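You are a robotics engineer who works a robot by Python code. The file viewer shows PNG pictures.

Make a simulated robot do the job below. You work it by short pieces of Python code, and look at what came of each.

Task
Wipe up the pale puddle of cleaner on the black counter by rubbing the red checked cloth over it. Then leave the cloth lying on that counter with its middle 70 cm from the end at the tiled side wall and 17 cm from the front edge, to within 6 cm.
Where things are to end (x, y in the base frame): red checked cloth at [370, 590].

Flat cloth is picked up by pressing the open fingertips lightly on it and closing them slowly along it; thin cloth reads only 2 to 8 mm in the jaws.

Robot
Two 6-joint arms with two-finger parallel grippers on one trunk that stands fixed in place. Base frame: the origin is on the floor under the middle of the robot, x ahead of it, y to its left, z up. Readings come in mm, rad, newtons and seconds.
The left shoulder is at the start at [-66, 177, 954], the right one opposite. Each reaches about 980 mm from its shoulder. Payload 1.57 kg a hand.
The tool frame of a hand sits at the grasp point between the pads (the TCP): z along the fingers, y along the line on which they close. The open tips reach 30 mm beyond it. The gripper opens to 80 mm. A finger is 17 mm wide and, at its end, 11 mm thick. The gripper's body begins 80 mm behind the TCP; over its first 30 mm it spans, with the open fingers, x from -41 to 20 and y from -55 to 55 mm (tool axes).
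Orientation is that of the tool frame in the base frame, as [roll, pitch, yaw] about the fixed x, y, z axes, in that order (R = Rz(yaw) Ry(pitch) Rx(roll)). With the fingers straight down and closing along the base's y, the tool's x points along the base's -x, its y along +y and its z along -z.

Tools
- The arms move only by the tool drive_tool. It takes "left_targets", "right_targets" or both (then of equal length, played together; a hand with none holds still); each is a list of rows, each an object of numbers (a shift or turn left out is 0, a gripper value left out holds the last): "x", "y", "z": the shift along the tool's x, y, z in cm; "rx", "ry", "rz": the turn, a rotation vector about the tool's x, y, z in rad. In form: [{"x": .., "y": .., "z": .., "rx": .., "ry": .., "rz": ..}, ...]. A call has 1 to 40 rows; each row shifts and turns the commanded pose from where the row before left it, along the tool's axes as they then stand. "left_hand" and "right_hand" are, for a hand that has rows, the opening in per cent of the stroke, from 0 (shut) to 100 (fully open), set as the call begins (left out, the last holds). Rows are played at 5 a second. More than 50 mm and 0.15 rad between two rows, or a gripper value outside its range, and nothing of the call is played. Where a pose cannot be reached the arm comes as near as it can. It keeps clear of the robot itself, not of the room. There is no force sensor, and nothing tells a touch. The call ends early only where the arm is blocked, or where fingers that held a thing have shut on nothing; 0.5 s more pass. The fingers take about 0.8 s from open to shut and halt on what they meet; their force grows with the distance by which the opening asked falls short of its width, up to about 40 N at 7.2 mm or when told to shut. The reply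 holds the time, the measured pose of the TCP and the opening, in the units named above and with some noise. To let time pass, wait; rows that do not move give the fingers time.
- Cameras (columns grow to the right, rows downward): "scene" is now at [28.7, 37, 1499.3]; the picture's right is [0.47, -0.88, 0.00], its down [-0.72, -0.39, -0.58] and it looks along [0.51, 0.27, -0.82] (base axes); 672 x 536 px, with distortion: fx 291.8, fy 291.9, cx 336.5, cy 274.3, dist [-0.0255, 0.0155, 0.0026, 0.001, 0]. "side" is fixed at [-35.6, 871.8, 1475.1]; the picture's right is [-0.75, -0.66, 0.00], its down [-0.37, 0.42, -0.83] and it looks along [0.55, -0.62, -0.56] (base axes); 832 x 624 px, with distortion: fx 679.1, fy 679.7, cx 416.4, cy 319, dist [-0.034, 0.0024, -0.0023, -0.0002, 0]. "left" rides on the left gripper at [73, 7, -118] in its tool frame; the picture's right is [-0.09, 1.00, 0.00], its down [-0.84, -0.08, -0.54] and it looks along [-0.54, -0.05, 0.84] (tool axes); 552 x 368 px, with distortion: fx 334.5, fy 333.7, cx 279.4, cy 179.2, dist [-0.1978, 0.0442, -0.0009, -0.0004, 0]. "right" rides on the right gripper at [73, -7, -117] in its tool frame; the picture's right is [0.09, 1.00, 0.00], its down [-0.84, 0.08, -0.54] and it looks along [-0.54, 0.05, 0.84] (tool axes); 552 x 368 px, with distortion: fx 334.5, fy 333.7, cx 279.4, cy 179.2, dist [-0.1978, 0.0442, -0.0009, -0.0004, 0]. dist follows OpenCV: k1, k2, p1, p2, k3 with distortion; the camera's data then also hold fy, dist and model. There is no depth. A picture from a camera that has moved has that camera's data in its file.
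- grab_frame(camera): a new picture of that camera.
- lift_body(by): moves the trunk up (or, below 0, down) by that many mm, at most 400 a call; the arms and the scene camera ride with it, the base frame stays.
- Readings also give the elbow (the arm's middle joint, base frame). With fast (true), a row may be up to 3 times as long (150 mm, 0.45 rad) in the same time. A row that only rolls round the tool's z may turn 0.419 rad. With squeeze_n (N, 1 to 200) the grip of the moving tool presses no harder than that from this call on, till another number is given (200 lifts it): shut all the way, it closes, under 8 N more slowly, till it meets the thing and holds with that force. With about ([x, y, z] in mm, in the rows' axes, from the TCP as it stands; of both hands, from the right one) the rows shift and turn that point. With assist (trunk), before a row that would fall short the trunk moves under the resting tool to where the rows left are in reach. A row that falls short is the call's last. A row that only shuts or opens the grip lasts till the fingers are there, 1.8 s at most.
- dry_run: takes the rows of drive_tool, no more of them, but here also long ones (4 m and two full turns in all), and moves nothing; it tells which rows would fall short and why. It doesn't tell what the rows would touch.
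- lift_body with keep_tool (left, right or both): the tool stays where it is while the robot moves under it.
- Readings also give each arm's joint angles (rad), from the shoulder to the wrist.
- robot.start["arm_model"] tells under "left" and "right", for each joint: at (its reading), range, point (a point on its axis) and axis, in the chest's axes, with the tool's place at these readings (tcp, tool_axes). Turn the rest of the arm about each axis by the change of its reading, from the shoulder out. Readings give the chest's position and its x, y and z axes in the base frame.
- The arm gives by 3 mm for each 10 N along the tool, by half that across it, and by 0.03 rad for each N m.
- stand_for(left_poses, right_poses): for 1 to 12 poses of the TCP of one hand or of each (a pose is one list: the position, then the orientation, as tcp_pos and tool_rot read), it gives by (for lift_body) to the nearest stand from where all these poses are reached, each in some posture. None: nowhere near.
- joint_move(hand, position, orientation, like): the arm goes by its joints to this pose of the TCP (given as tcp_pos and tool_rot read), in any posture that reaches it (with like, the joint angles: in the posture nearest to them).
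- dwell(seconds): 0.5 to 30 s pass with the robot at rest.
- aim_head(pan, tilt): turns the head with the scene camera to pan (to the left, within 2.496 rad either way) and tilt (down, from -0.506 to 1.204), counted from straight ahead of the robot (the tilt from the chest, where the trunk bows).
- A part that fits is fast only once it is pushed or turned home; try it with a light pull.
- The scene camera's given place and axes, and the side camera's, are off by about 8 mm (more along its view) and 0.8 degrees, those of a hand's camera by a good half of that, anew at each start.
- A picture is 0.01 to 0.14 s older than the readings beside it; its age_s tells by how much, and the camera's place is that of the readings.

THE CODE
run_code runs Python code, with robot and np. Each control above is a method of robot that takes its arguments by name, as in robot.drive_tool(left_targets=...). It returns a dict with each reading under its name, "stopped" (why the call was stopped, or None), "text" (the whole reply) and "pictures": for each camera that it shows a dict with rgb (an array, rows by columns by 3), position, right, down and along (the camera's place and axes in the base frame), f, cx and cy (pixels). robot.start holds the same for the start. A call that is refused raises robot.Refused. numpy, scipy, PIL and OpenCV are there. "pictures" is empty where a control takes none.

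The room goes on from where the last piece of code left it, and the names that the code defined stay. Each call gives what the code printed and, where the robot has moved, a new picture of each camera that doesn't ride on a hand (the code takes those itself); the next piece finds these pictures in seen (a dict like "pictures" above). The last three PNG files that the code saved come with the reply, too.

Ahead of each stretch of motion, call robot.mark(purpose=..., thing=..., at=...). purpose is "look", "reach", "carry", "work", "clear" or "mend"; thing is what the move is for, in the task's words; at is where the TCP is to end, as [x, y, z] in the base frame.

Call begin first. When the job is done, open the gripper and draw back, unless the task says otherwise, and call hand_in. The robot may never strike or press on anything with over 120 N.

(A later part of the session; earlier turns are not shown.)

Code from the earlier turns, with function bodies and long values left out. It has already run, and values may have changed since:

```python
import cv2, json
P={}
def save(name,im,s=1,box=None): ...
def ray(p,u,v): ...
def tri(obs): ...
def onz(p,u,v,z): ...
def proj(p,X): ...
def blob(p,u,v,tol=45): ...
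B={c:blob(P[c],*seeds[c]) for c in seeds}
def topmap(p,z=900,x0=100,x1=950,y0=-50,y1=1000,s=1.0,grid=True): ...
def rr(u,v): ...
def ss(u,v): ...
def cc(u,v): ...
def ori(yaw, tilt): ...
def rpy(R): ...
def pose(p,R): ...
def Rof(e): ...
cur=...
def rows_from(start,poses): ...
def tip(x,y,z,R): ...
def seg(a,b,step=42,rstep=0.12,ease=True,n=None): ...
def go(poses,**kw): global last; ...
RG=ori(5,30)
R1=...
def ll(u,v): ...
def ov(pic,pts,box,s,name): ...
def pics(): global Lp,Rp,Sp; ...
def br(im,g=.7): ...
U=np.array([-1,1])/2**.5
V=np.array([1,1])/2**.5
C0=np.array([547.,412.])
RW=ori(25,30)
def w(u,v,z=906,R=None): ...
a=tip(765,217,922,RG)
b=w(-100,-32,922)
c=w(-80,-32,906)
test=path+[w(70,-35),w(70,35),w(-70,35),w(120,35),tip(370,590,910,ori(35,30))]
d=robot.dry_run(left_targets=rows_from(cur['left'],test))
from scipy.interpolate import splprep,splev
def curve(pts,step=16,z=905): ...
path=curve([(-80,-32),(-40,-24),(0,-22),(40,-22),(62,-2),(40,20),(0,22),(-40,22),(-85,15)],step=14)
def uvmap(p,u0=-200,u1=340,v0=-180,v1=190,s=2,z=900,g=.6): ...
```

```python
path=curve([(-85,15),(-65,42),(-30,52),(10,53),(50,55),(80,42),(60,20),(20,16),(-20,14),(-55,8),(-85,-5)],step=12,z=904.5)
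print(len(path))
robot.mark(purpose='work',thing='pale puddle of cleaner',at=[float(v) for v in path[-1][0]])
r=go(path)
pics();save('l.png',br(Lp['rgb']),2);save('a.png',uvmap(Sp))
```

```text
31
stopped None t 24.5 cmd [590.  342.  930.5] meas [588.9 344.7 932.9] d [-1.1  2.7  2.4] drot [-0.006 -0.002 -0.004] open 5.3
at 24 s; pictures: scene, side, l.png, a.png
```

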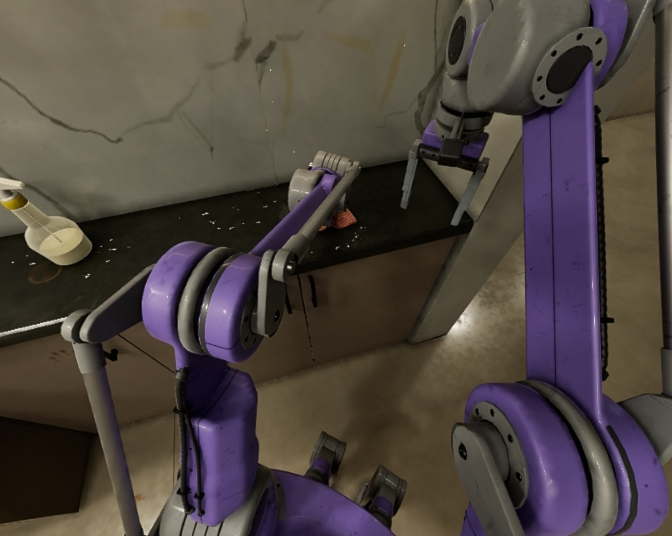

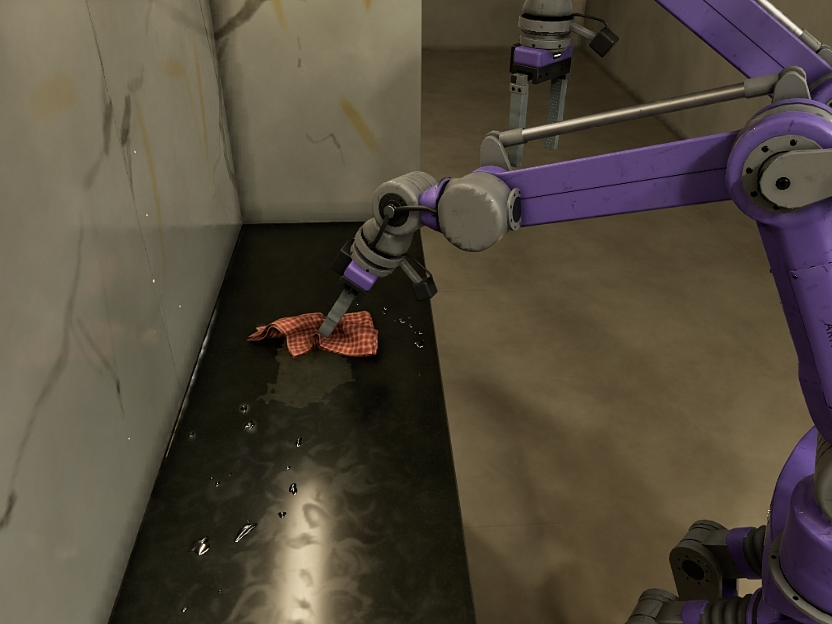

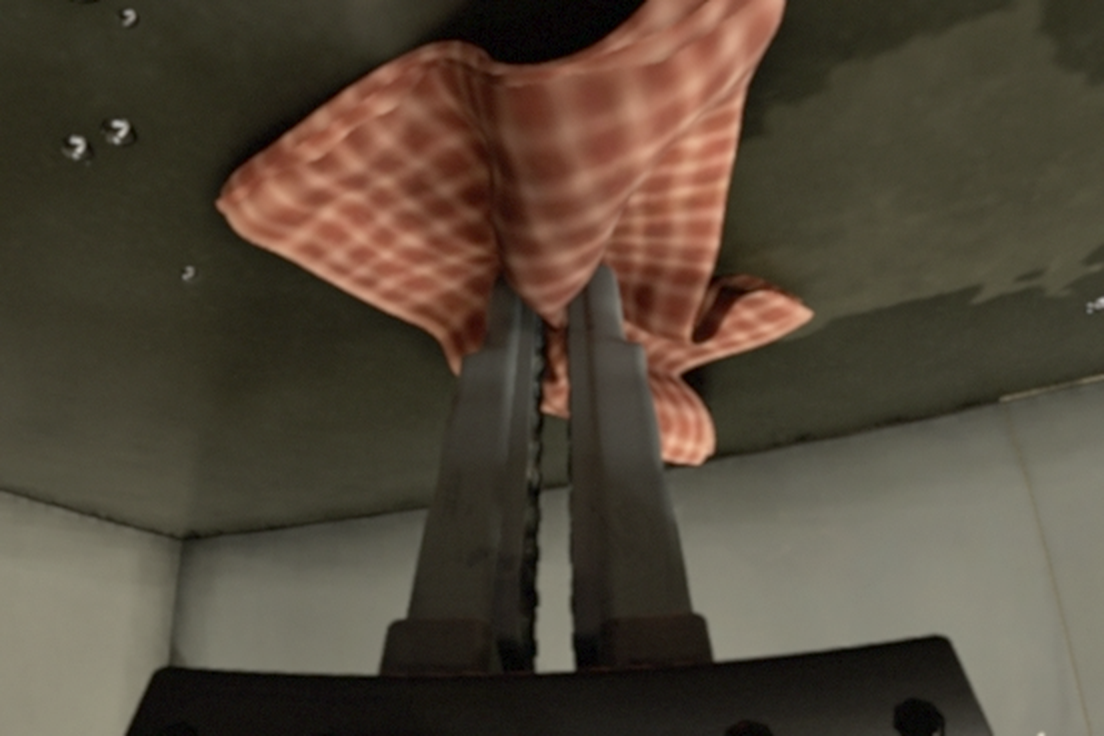

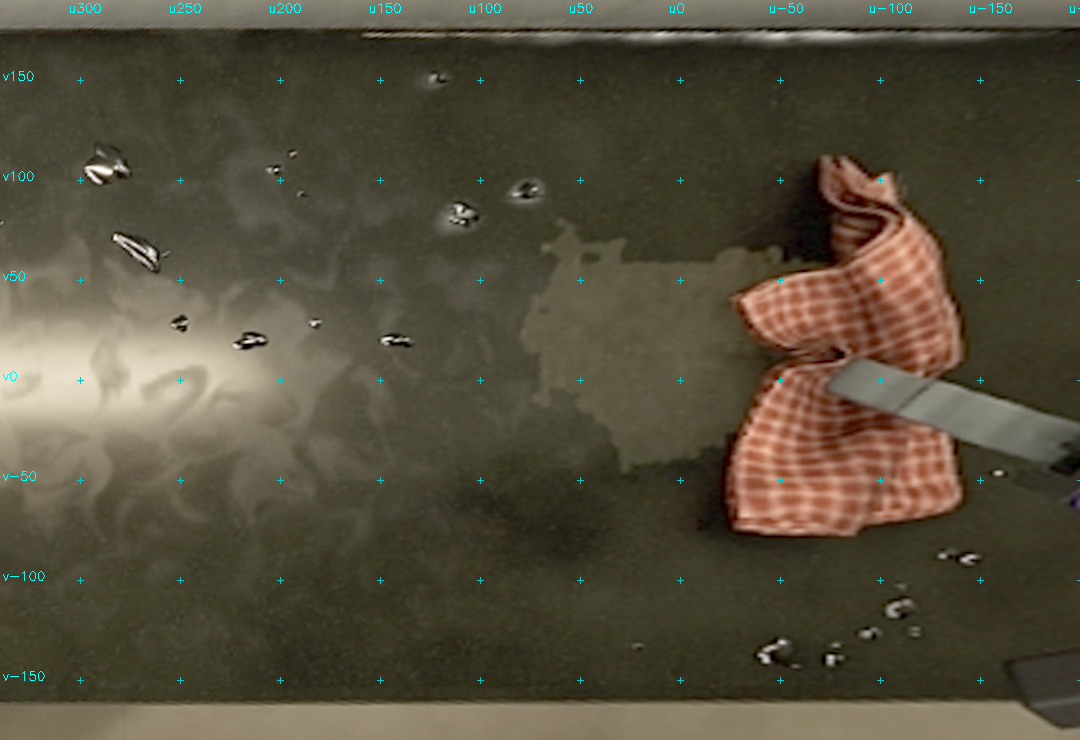

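```python
path=curve([(-85,-5),(-55,-22),(-10,-26),(35,-22),(60,-5),(35,10),(-10,14),(-50,18),(-72,36),(-48,52),(0,52),(50,50),(95,30),(125,10)],step=16,z=904.5)
print(len(path))
robot.mark(purpose='work',thing='pale puddle of cleaner',at=[float(v) for v in path[-1][0]])
r=go(path)
pics();save('l.png',br(Lp['rgb']),2);save('a.png',uvmap(Sp));save('b.png',uvmap(Rp))
```

```text
33
stopped None t 31.6 cmd [452.1 501.1 930.5] meas [454.  499.  933.4] d [ 1.9 -2.1  2.9] drot [ 0.002 -0.006 -0.005] open 5.3
at 32 s; pictures: scene, side, l.png, a.png, b.png
```

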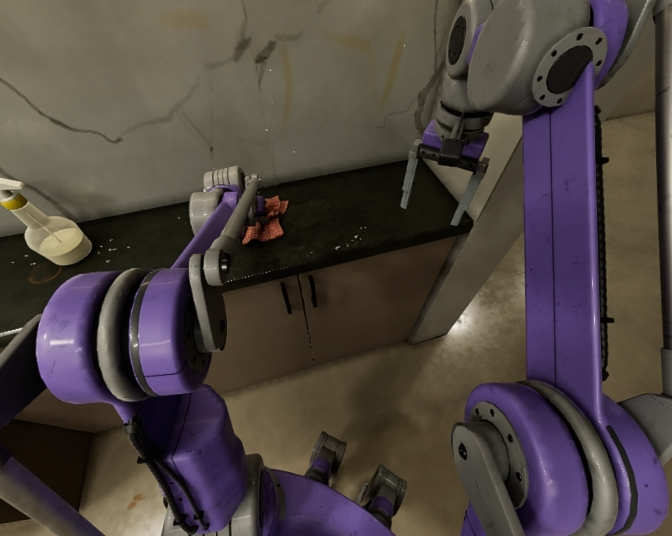

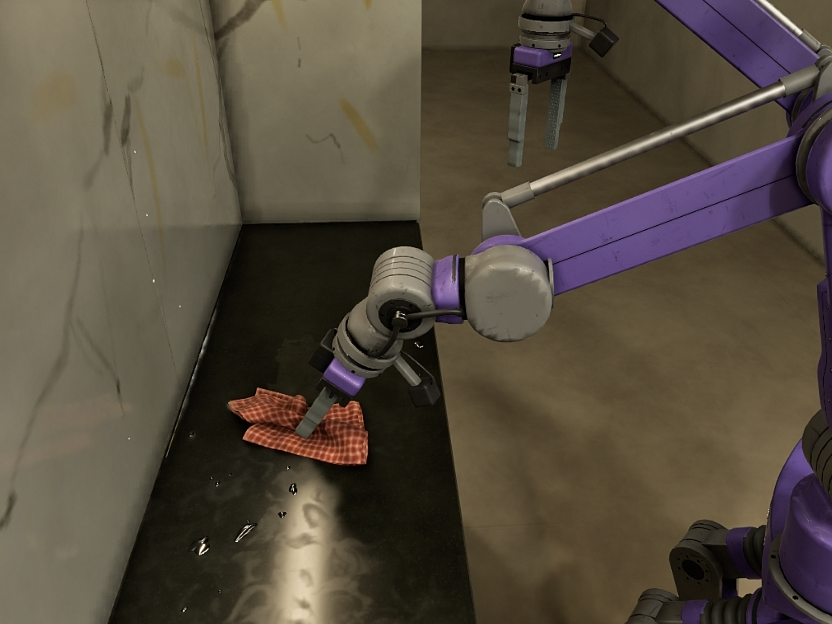

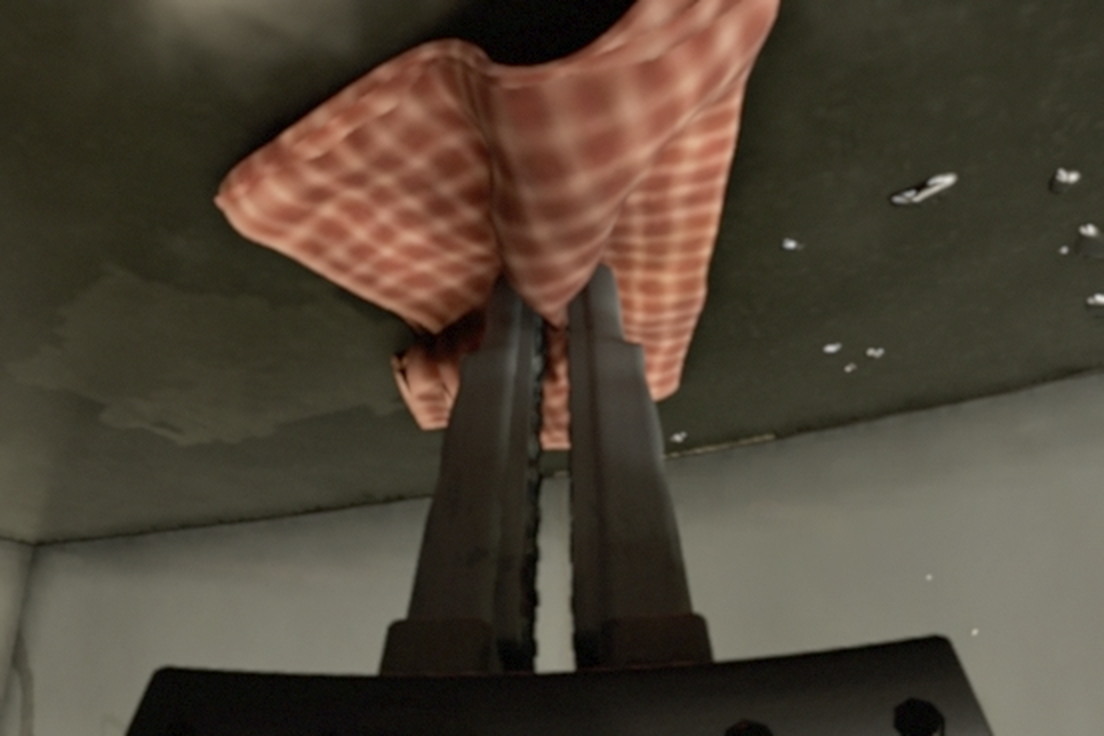

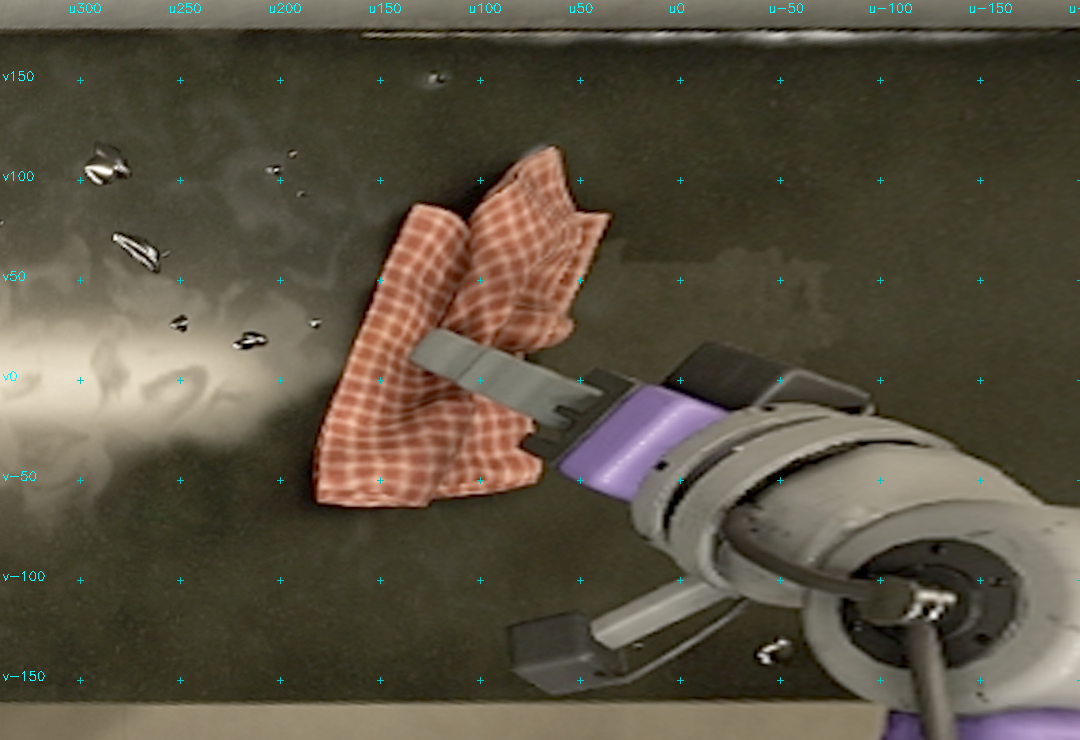

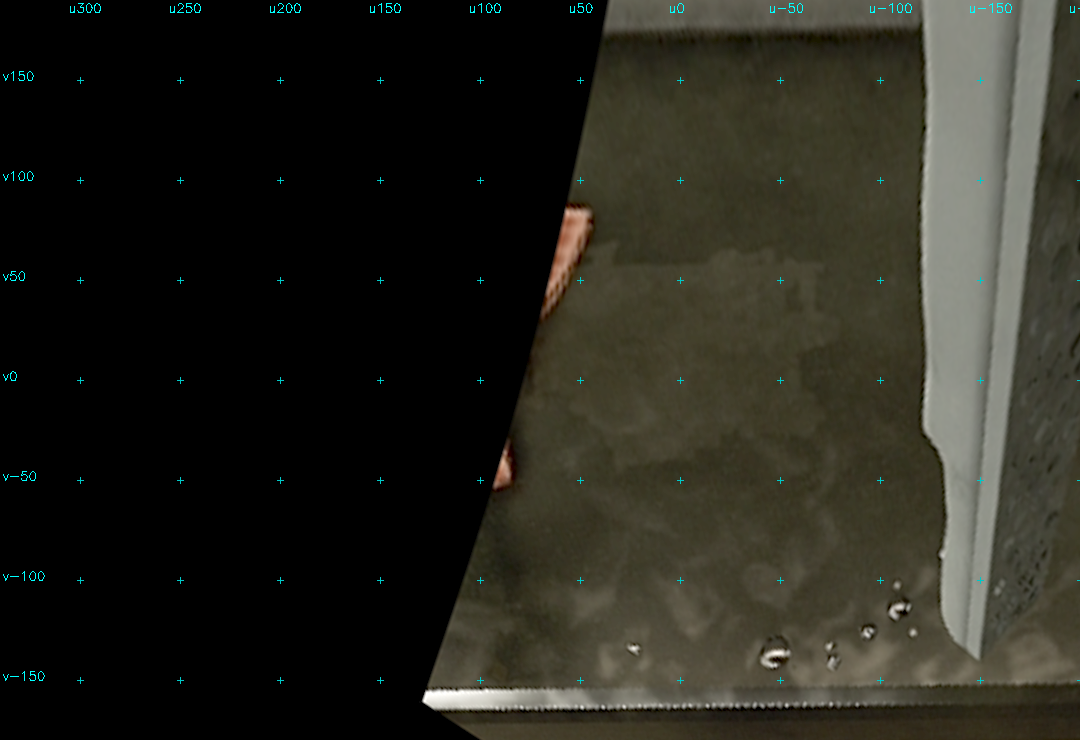

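```python
def contrast(p):
    def m(u0,u1,v0,v1):
        q=np.array([list(C0+u*U+v*V)+[900] for u in np.linspace(u0,u1,30) for v in np.linspace(v0,v1,10)])
        px=proj(p,q).round().astype(int);return p['rgb'][px[:,1],px[:,0]].astype(float).mean()
    return round(m(-45,15,38,52),1),round(m(-45,15,72,86),1)
print('start',contrast(R1) if False else '', 'now',contrast(Rp),contrast(Lp),contrast(Sp))
robot.dwell(seconds=4)
pics();print(contrast(Rp),contrast(Lp),contrast(Sp))
save('l.png',br(Lp['rgb']),2);save('b.png',uvmap(Rp))
```

```text
start  now (np.float64(23.3), np.float64(17.0)) (np.float64(32.7), np.float64(26.2)) (np.float64(25.5), np.float64(15.6))
(np.float64(24.5), np.float64(21.1)) (np.float64(31.5), np.float64(28.7)) (np.float64(22.2), np.float64(15.6))
at 36 s; pictures: scene, side, l.png, b.png
```

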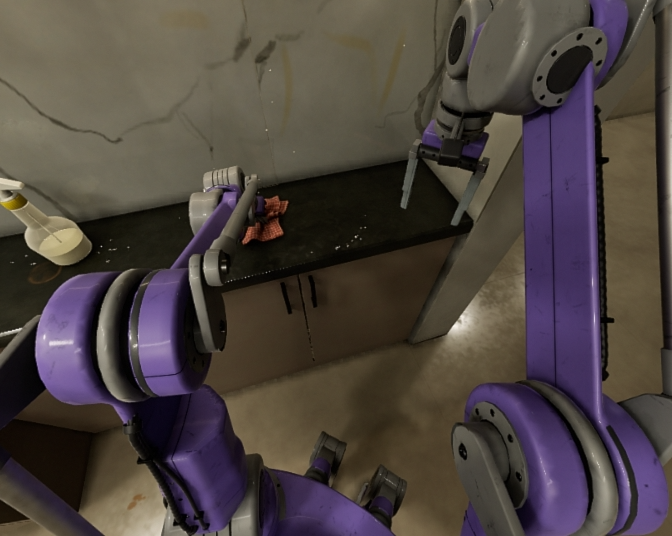

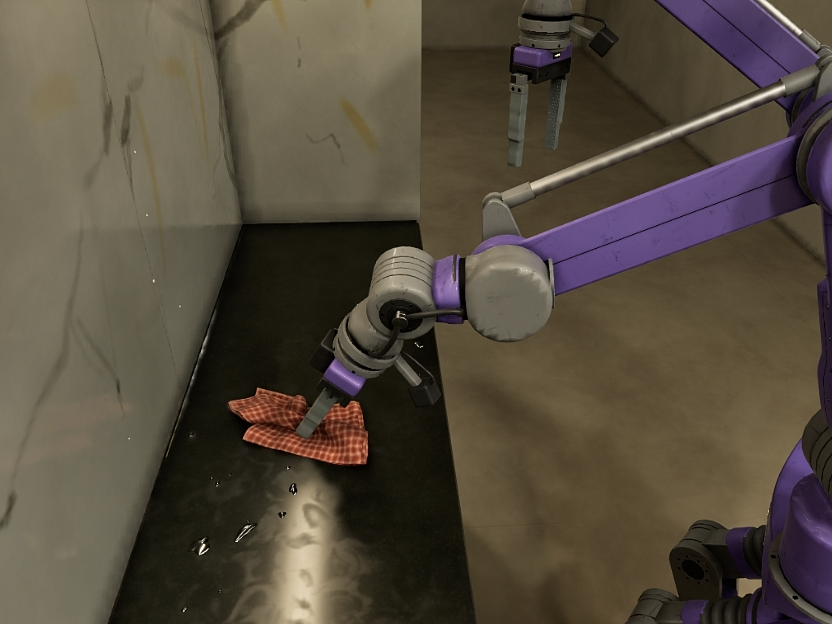

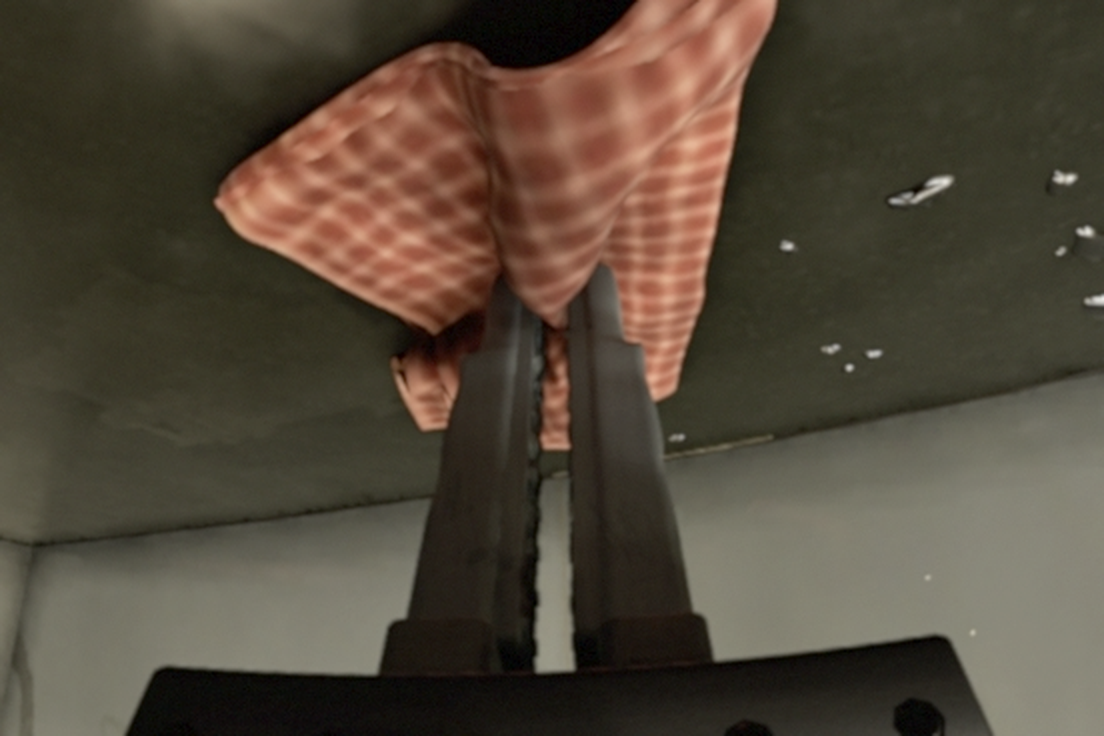

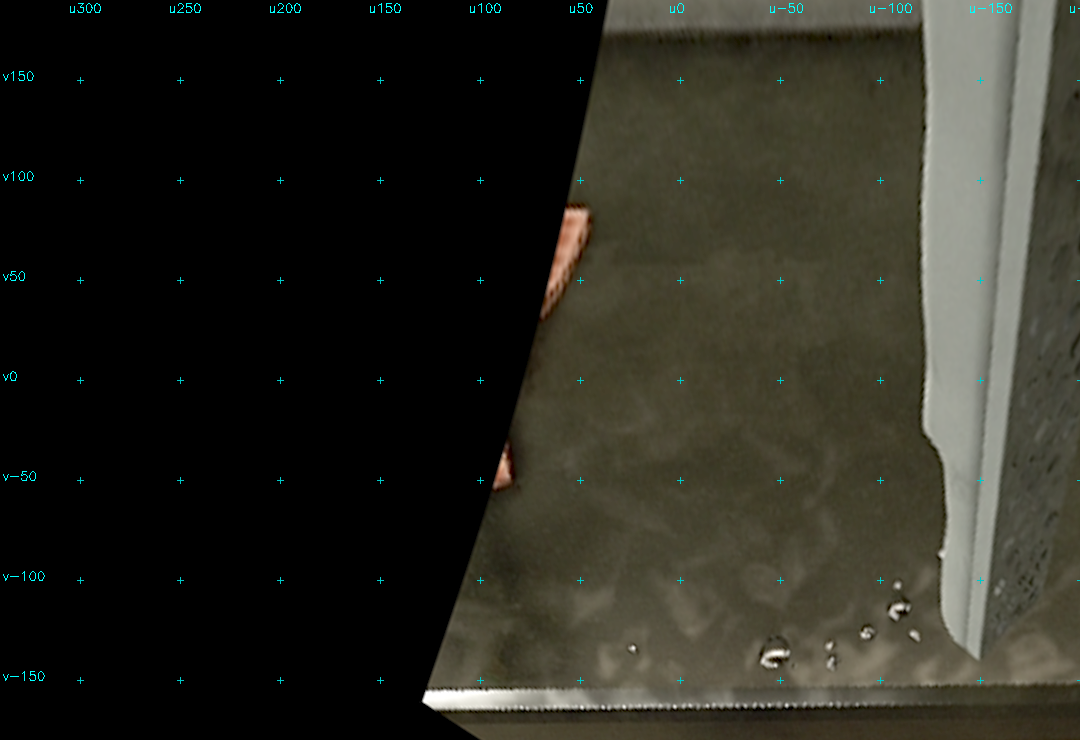

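```python
a=w(135,9,920);b=w(250,-5,920);c=w(259,-6,909)
robot.mark(purpose='carry',thing='red checked cloth',at=[float(v) for v in c[0]])
r=go([a]+seg(a,b,step=32)+seg(b,c,n=2,ease=False))
pics();save('l.png',br(Lp['rgb']),2);save('a.png',uvmap(Sp,u0=-150,u1=390));save('b.png',uvmap(robot.grab_frame(camera='scene')['pictures']['scene'],u0=-150,u1=390))
```

```text
stopped None t 37.5 cmd [346.  584.6 935. ] meas [346.2 583.4 934.3] d [ 0.2 -1.2 -0.7] drot [ 0.003 -0.001 -0.005] open 5.4
at 38 s; pictures: scene, side, l.png, a.png, b.png
```

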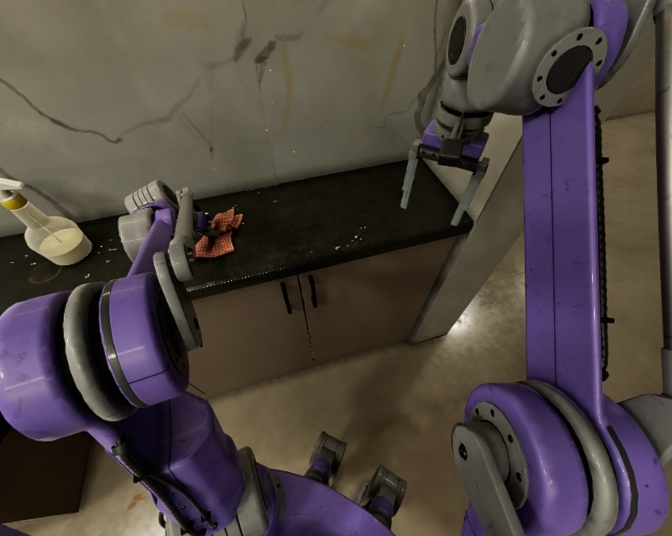

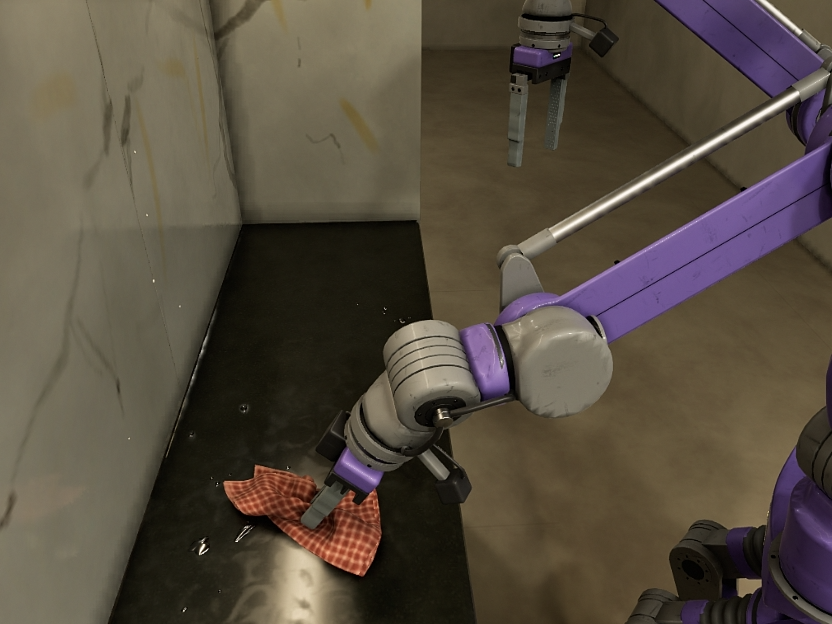

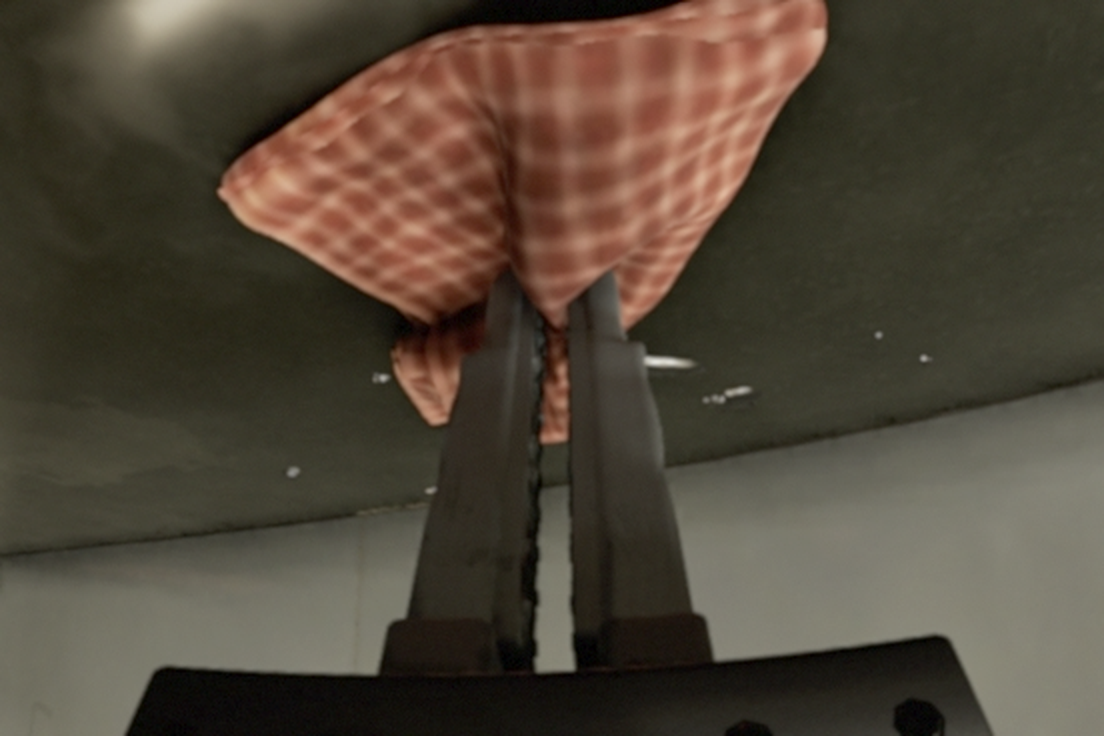

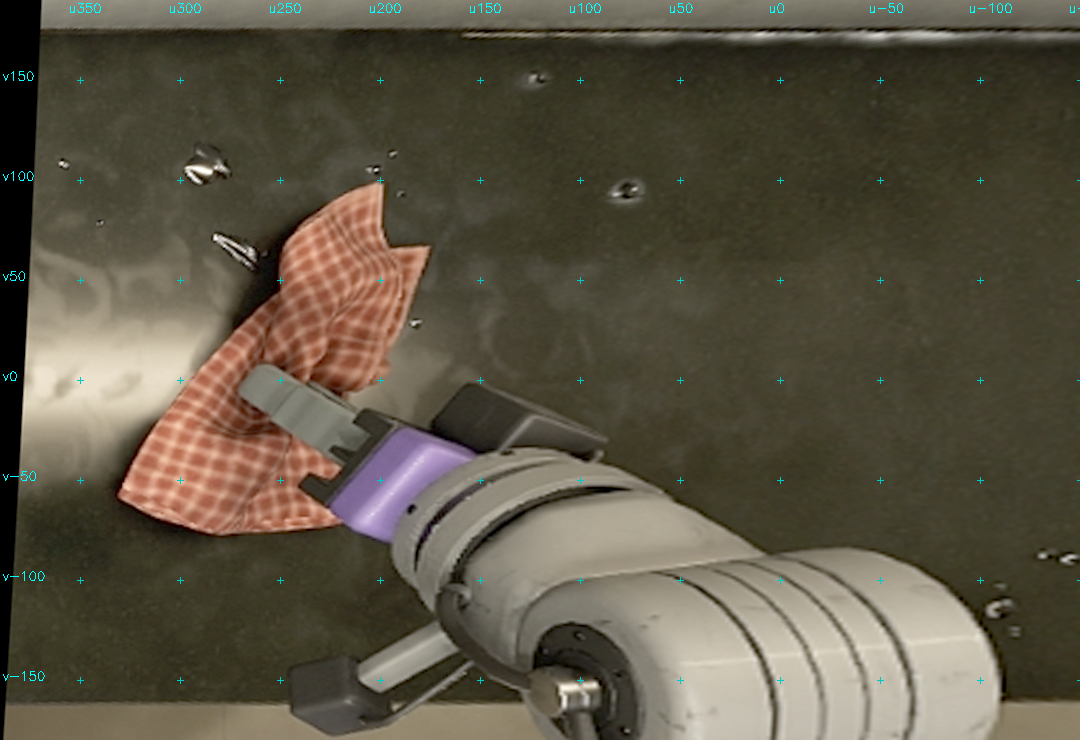

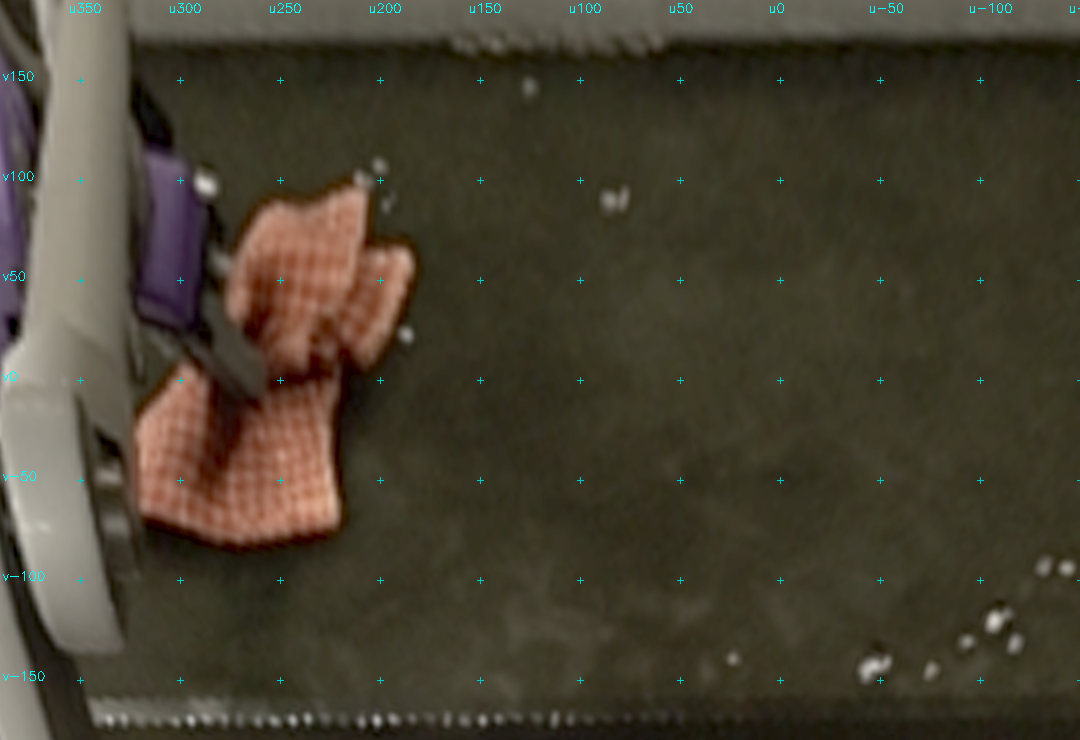

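```python
c=cur['left'];up=w(255,-14,945);end=w(235,-60,1070,ori(25,20))
path=[c]*4+seg(c,up,n=3,ease=False)+seg(up,end,step=38)
d=robot.dry_run(left_targets=rows_from(c,path));print(d['text'])
if d['text'].startswith('every'):
    robot.mark(purpose='clear',thing='red checked cloth',at=[float(v) for v in end[0]])
    r=go(path,left_hand=75)
    pics();Cp=robot.grab_frame(camera='scene')['pictures']['scene']
    save('l.png',br(Lp['rgb']),2);save('a.png',uvmap(Sp,u0=-150,u1=390));save('b.png',uvmap(Cp,u0=-150,u1=390))
    for p in (Sp,Cp,Lp):
        im=topmap(p,z=906,x0=220,x1=520,y0=440,y1=740,grid=False).astype(int)
        m=(im[...,0]-im[...,1]>25);i,j=np.nonzero(m);print(520-i.mean(),740-j.mean(),m.sum())
```

```text
every row is in reach
stopped None t 41.0 cmd [ 329.1  531.4 1098.2] meas [ 330.5  530.  1097. ] d [ 1.4 -1.4 -1.2] drot [ 0.002  0.004 -0.002] open 60.2
364.9549831767026 585.6231581389952 17238
359.4076833031819 585.6818133446845 18794
383.8627421076712 585.4560774744548 13114
at 41 s; pictures: scene, side, l.png, a.png, b.png
```

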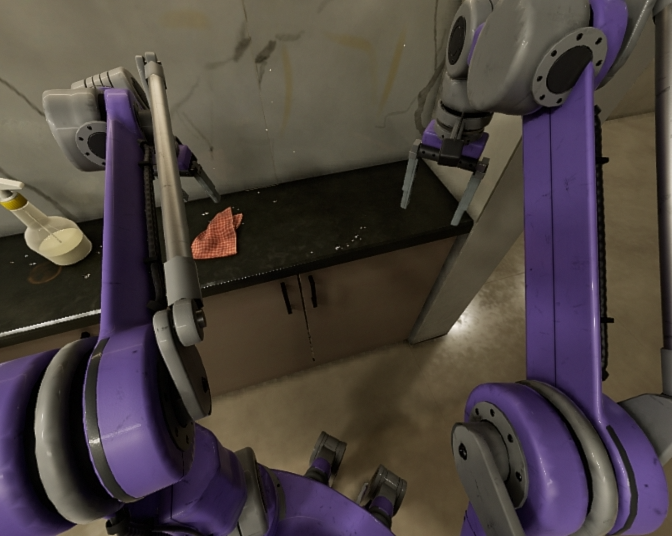

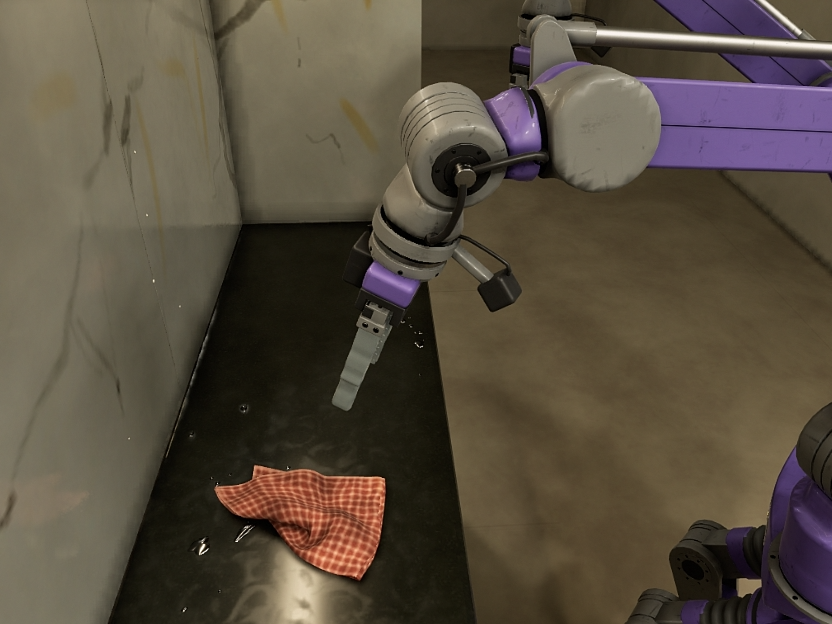

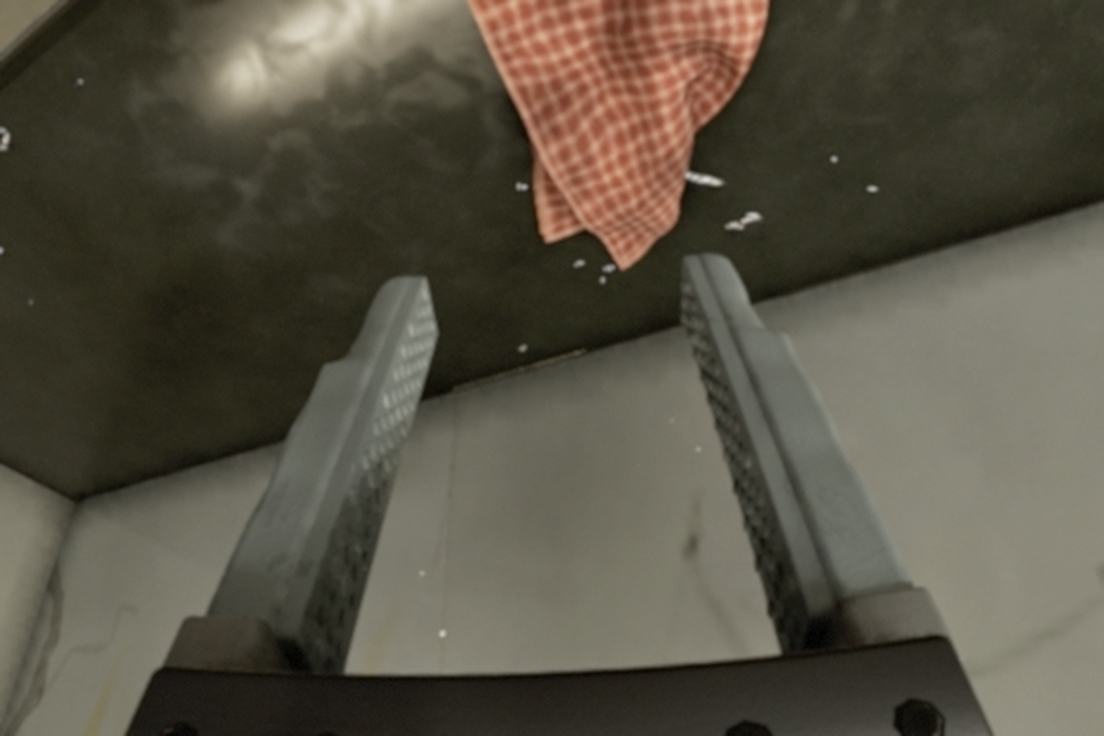

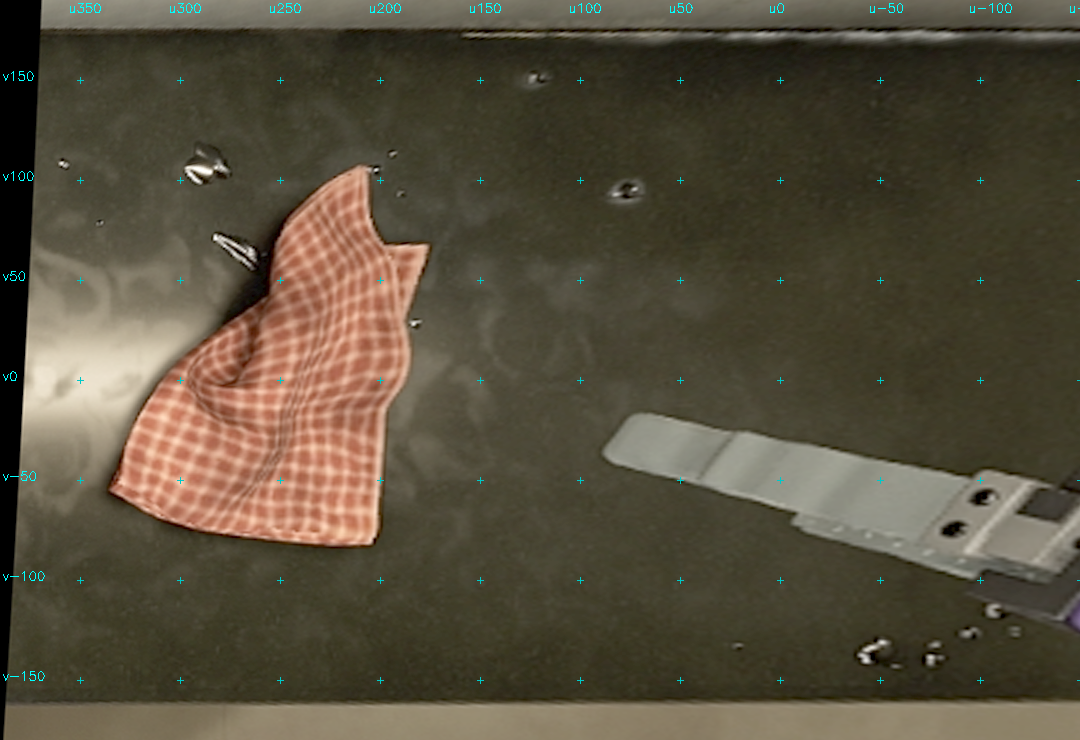

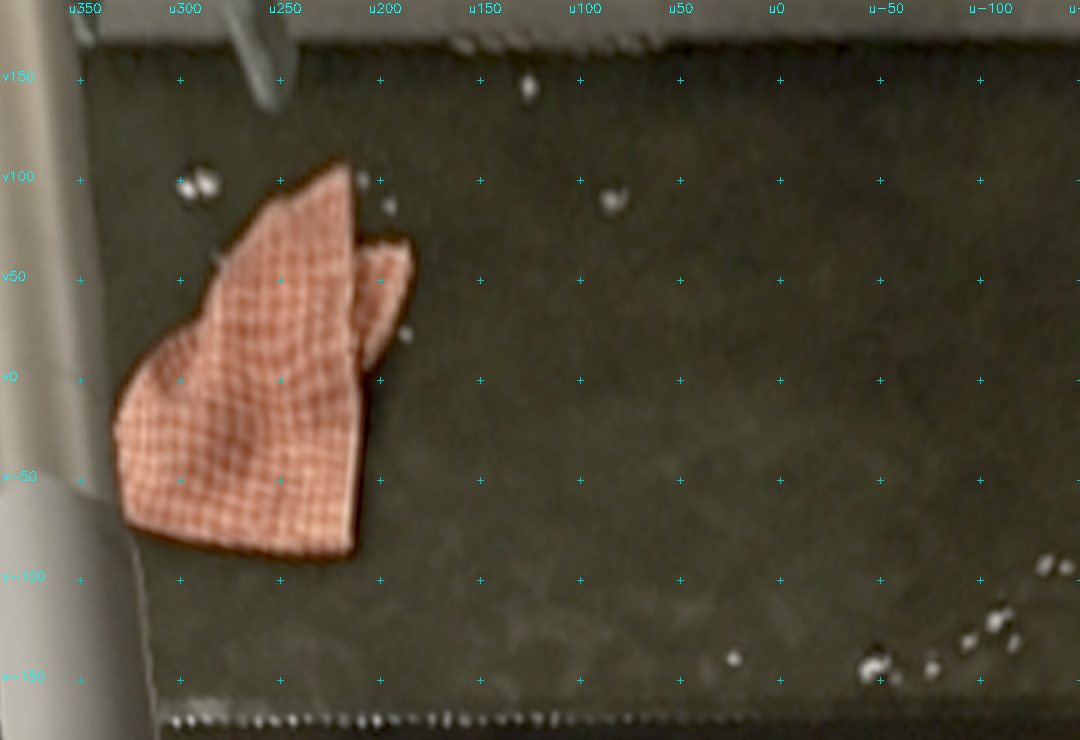

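Request:
hand_in()

```text
Handed in.
```

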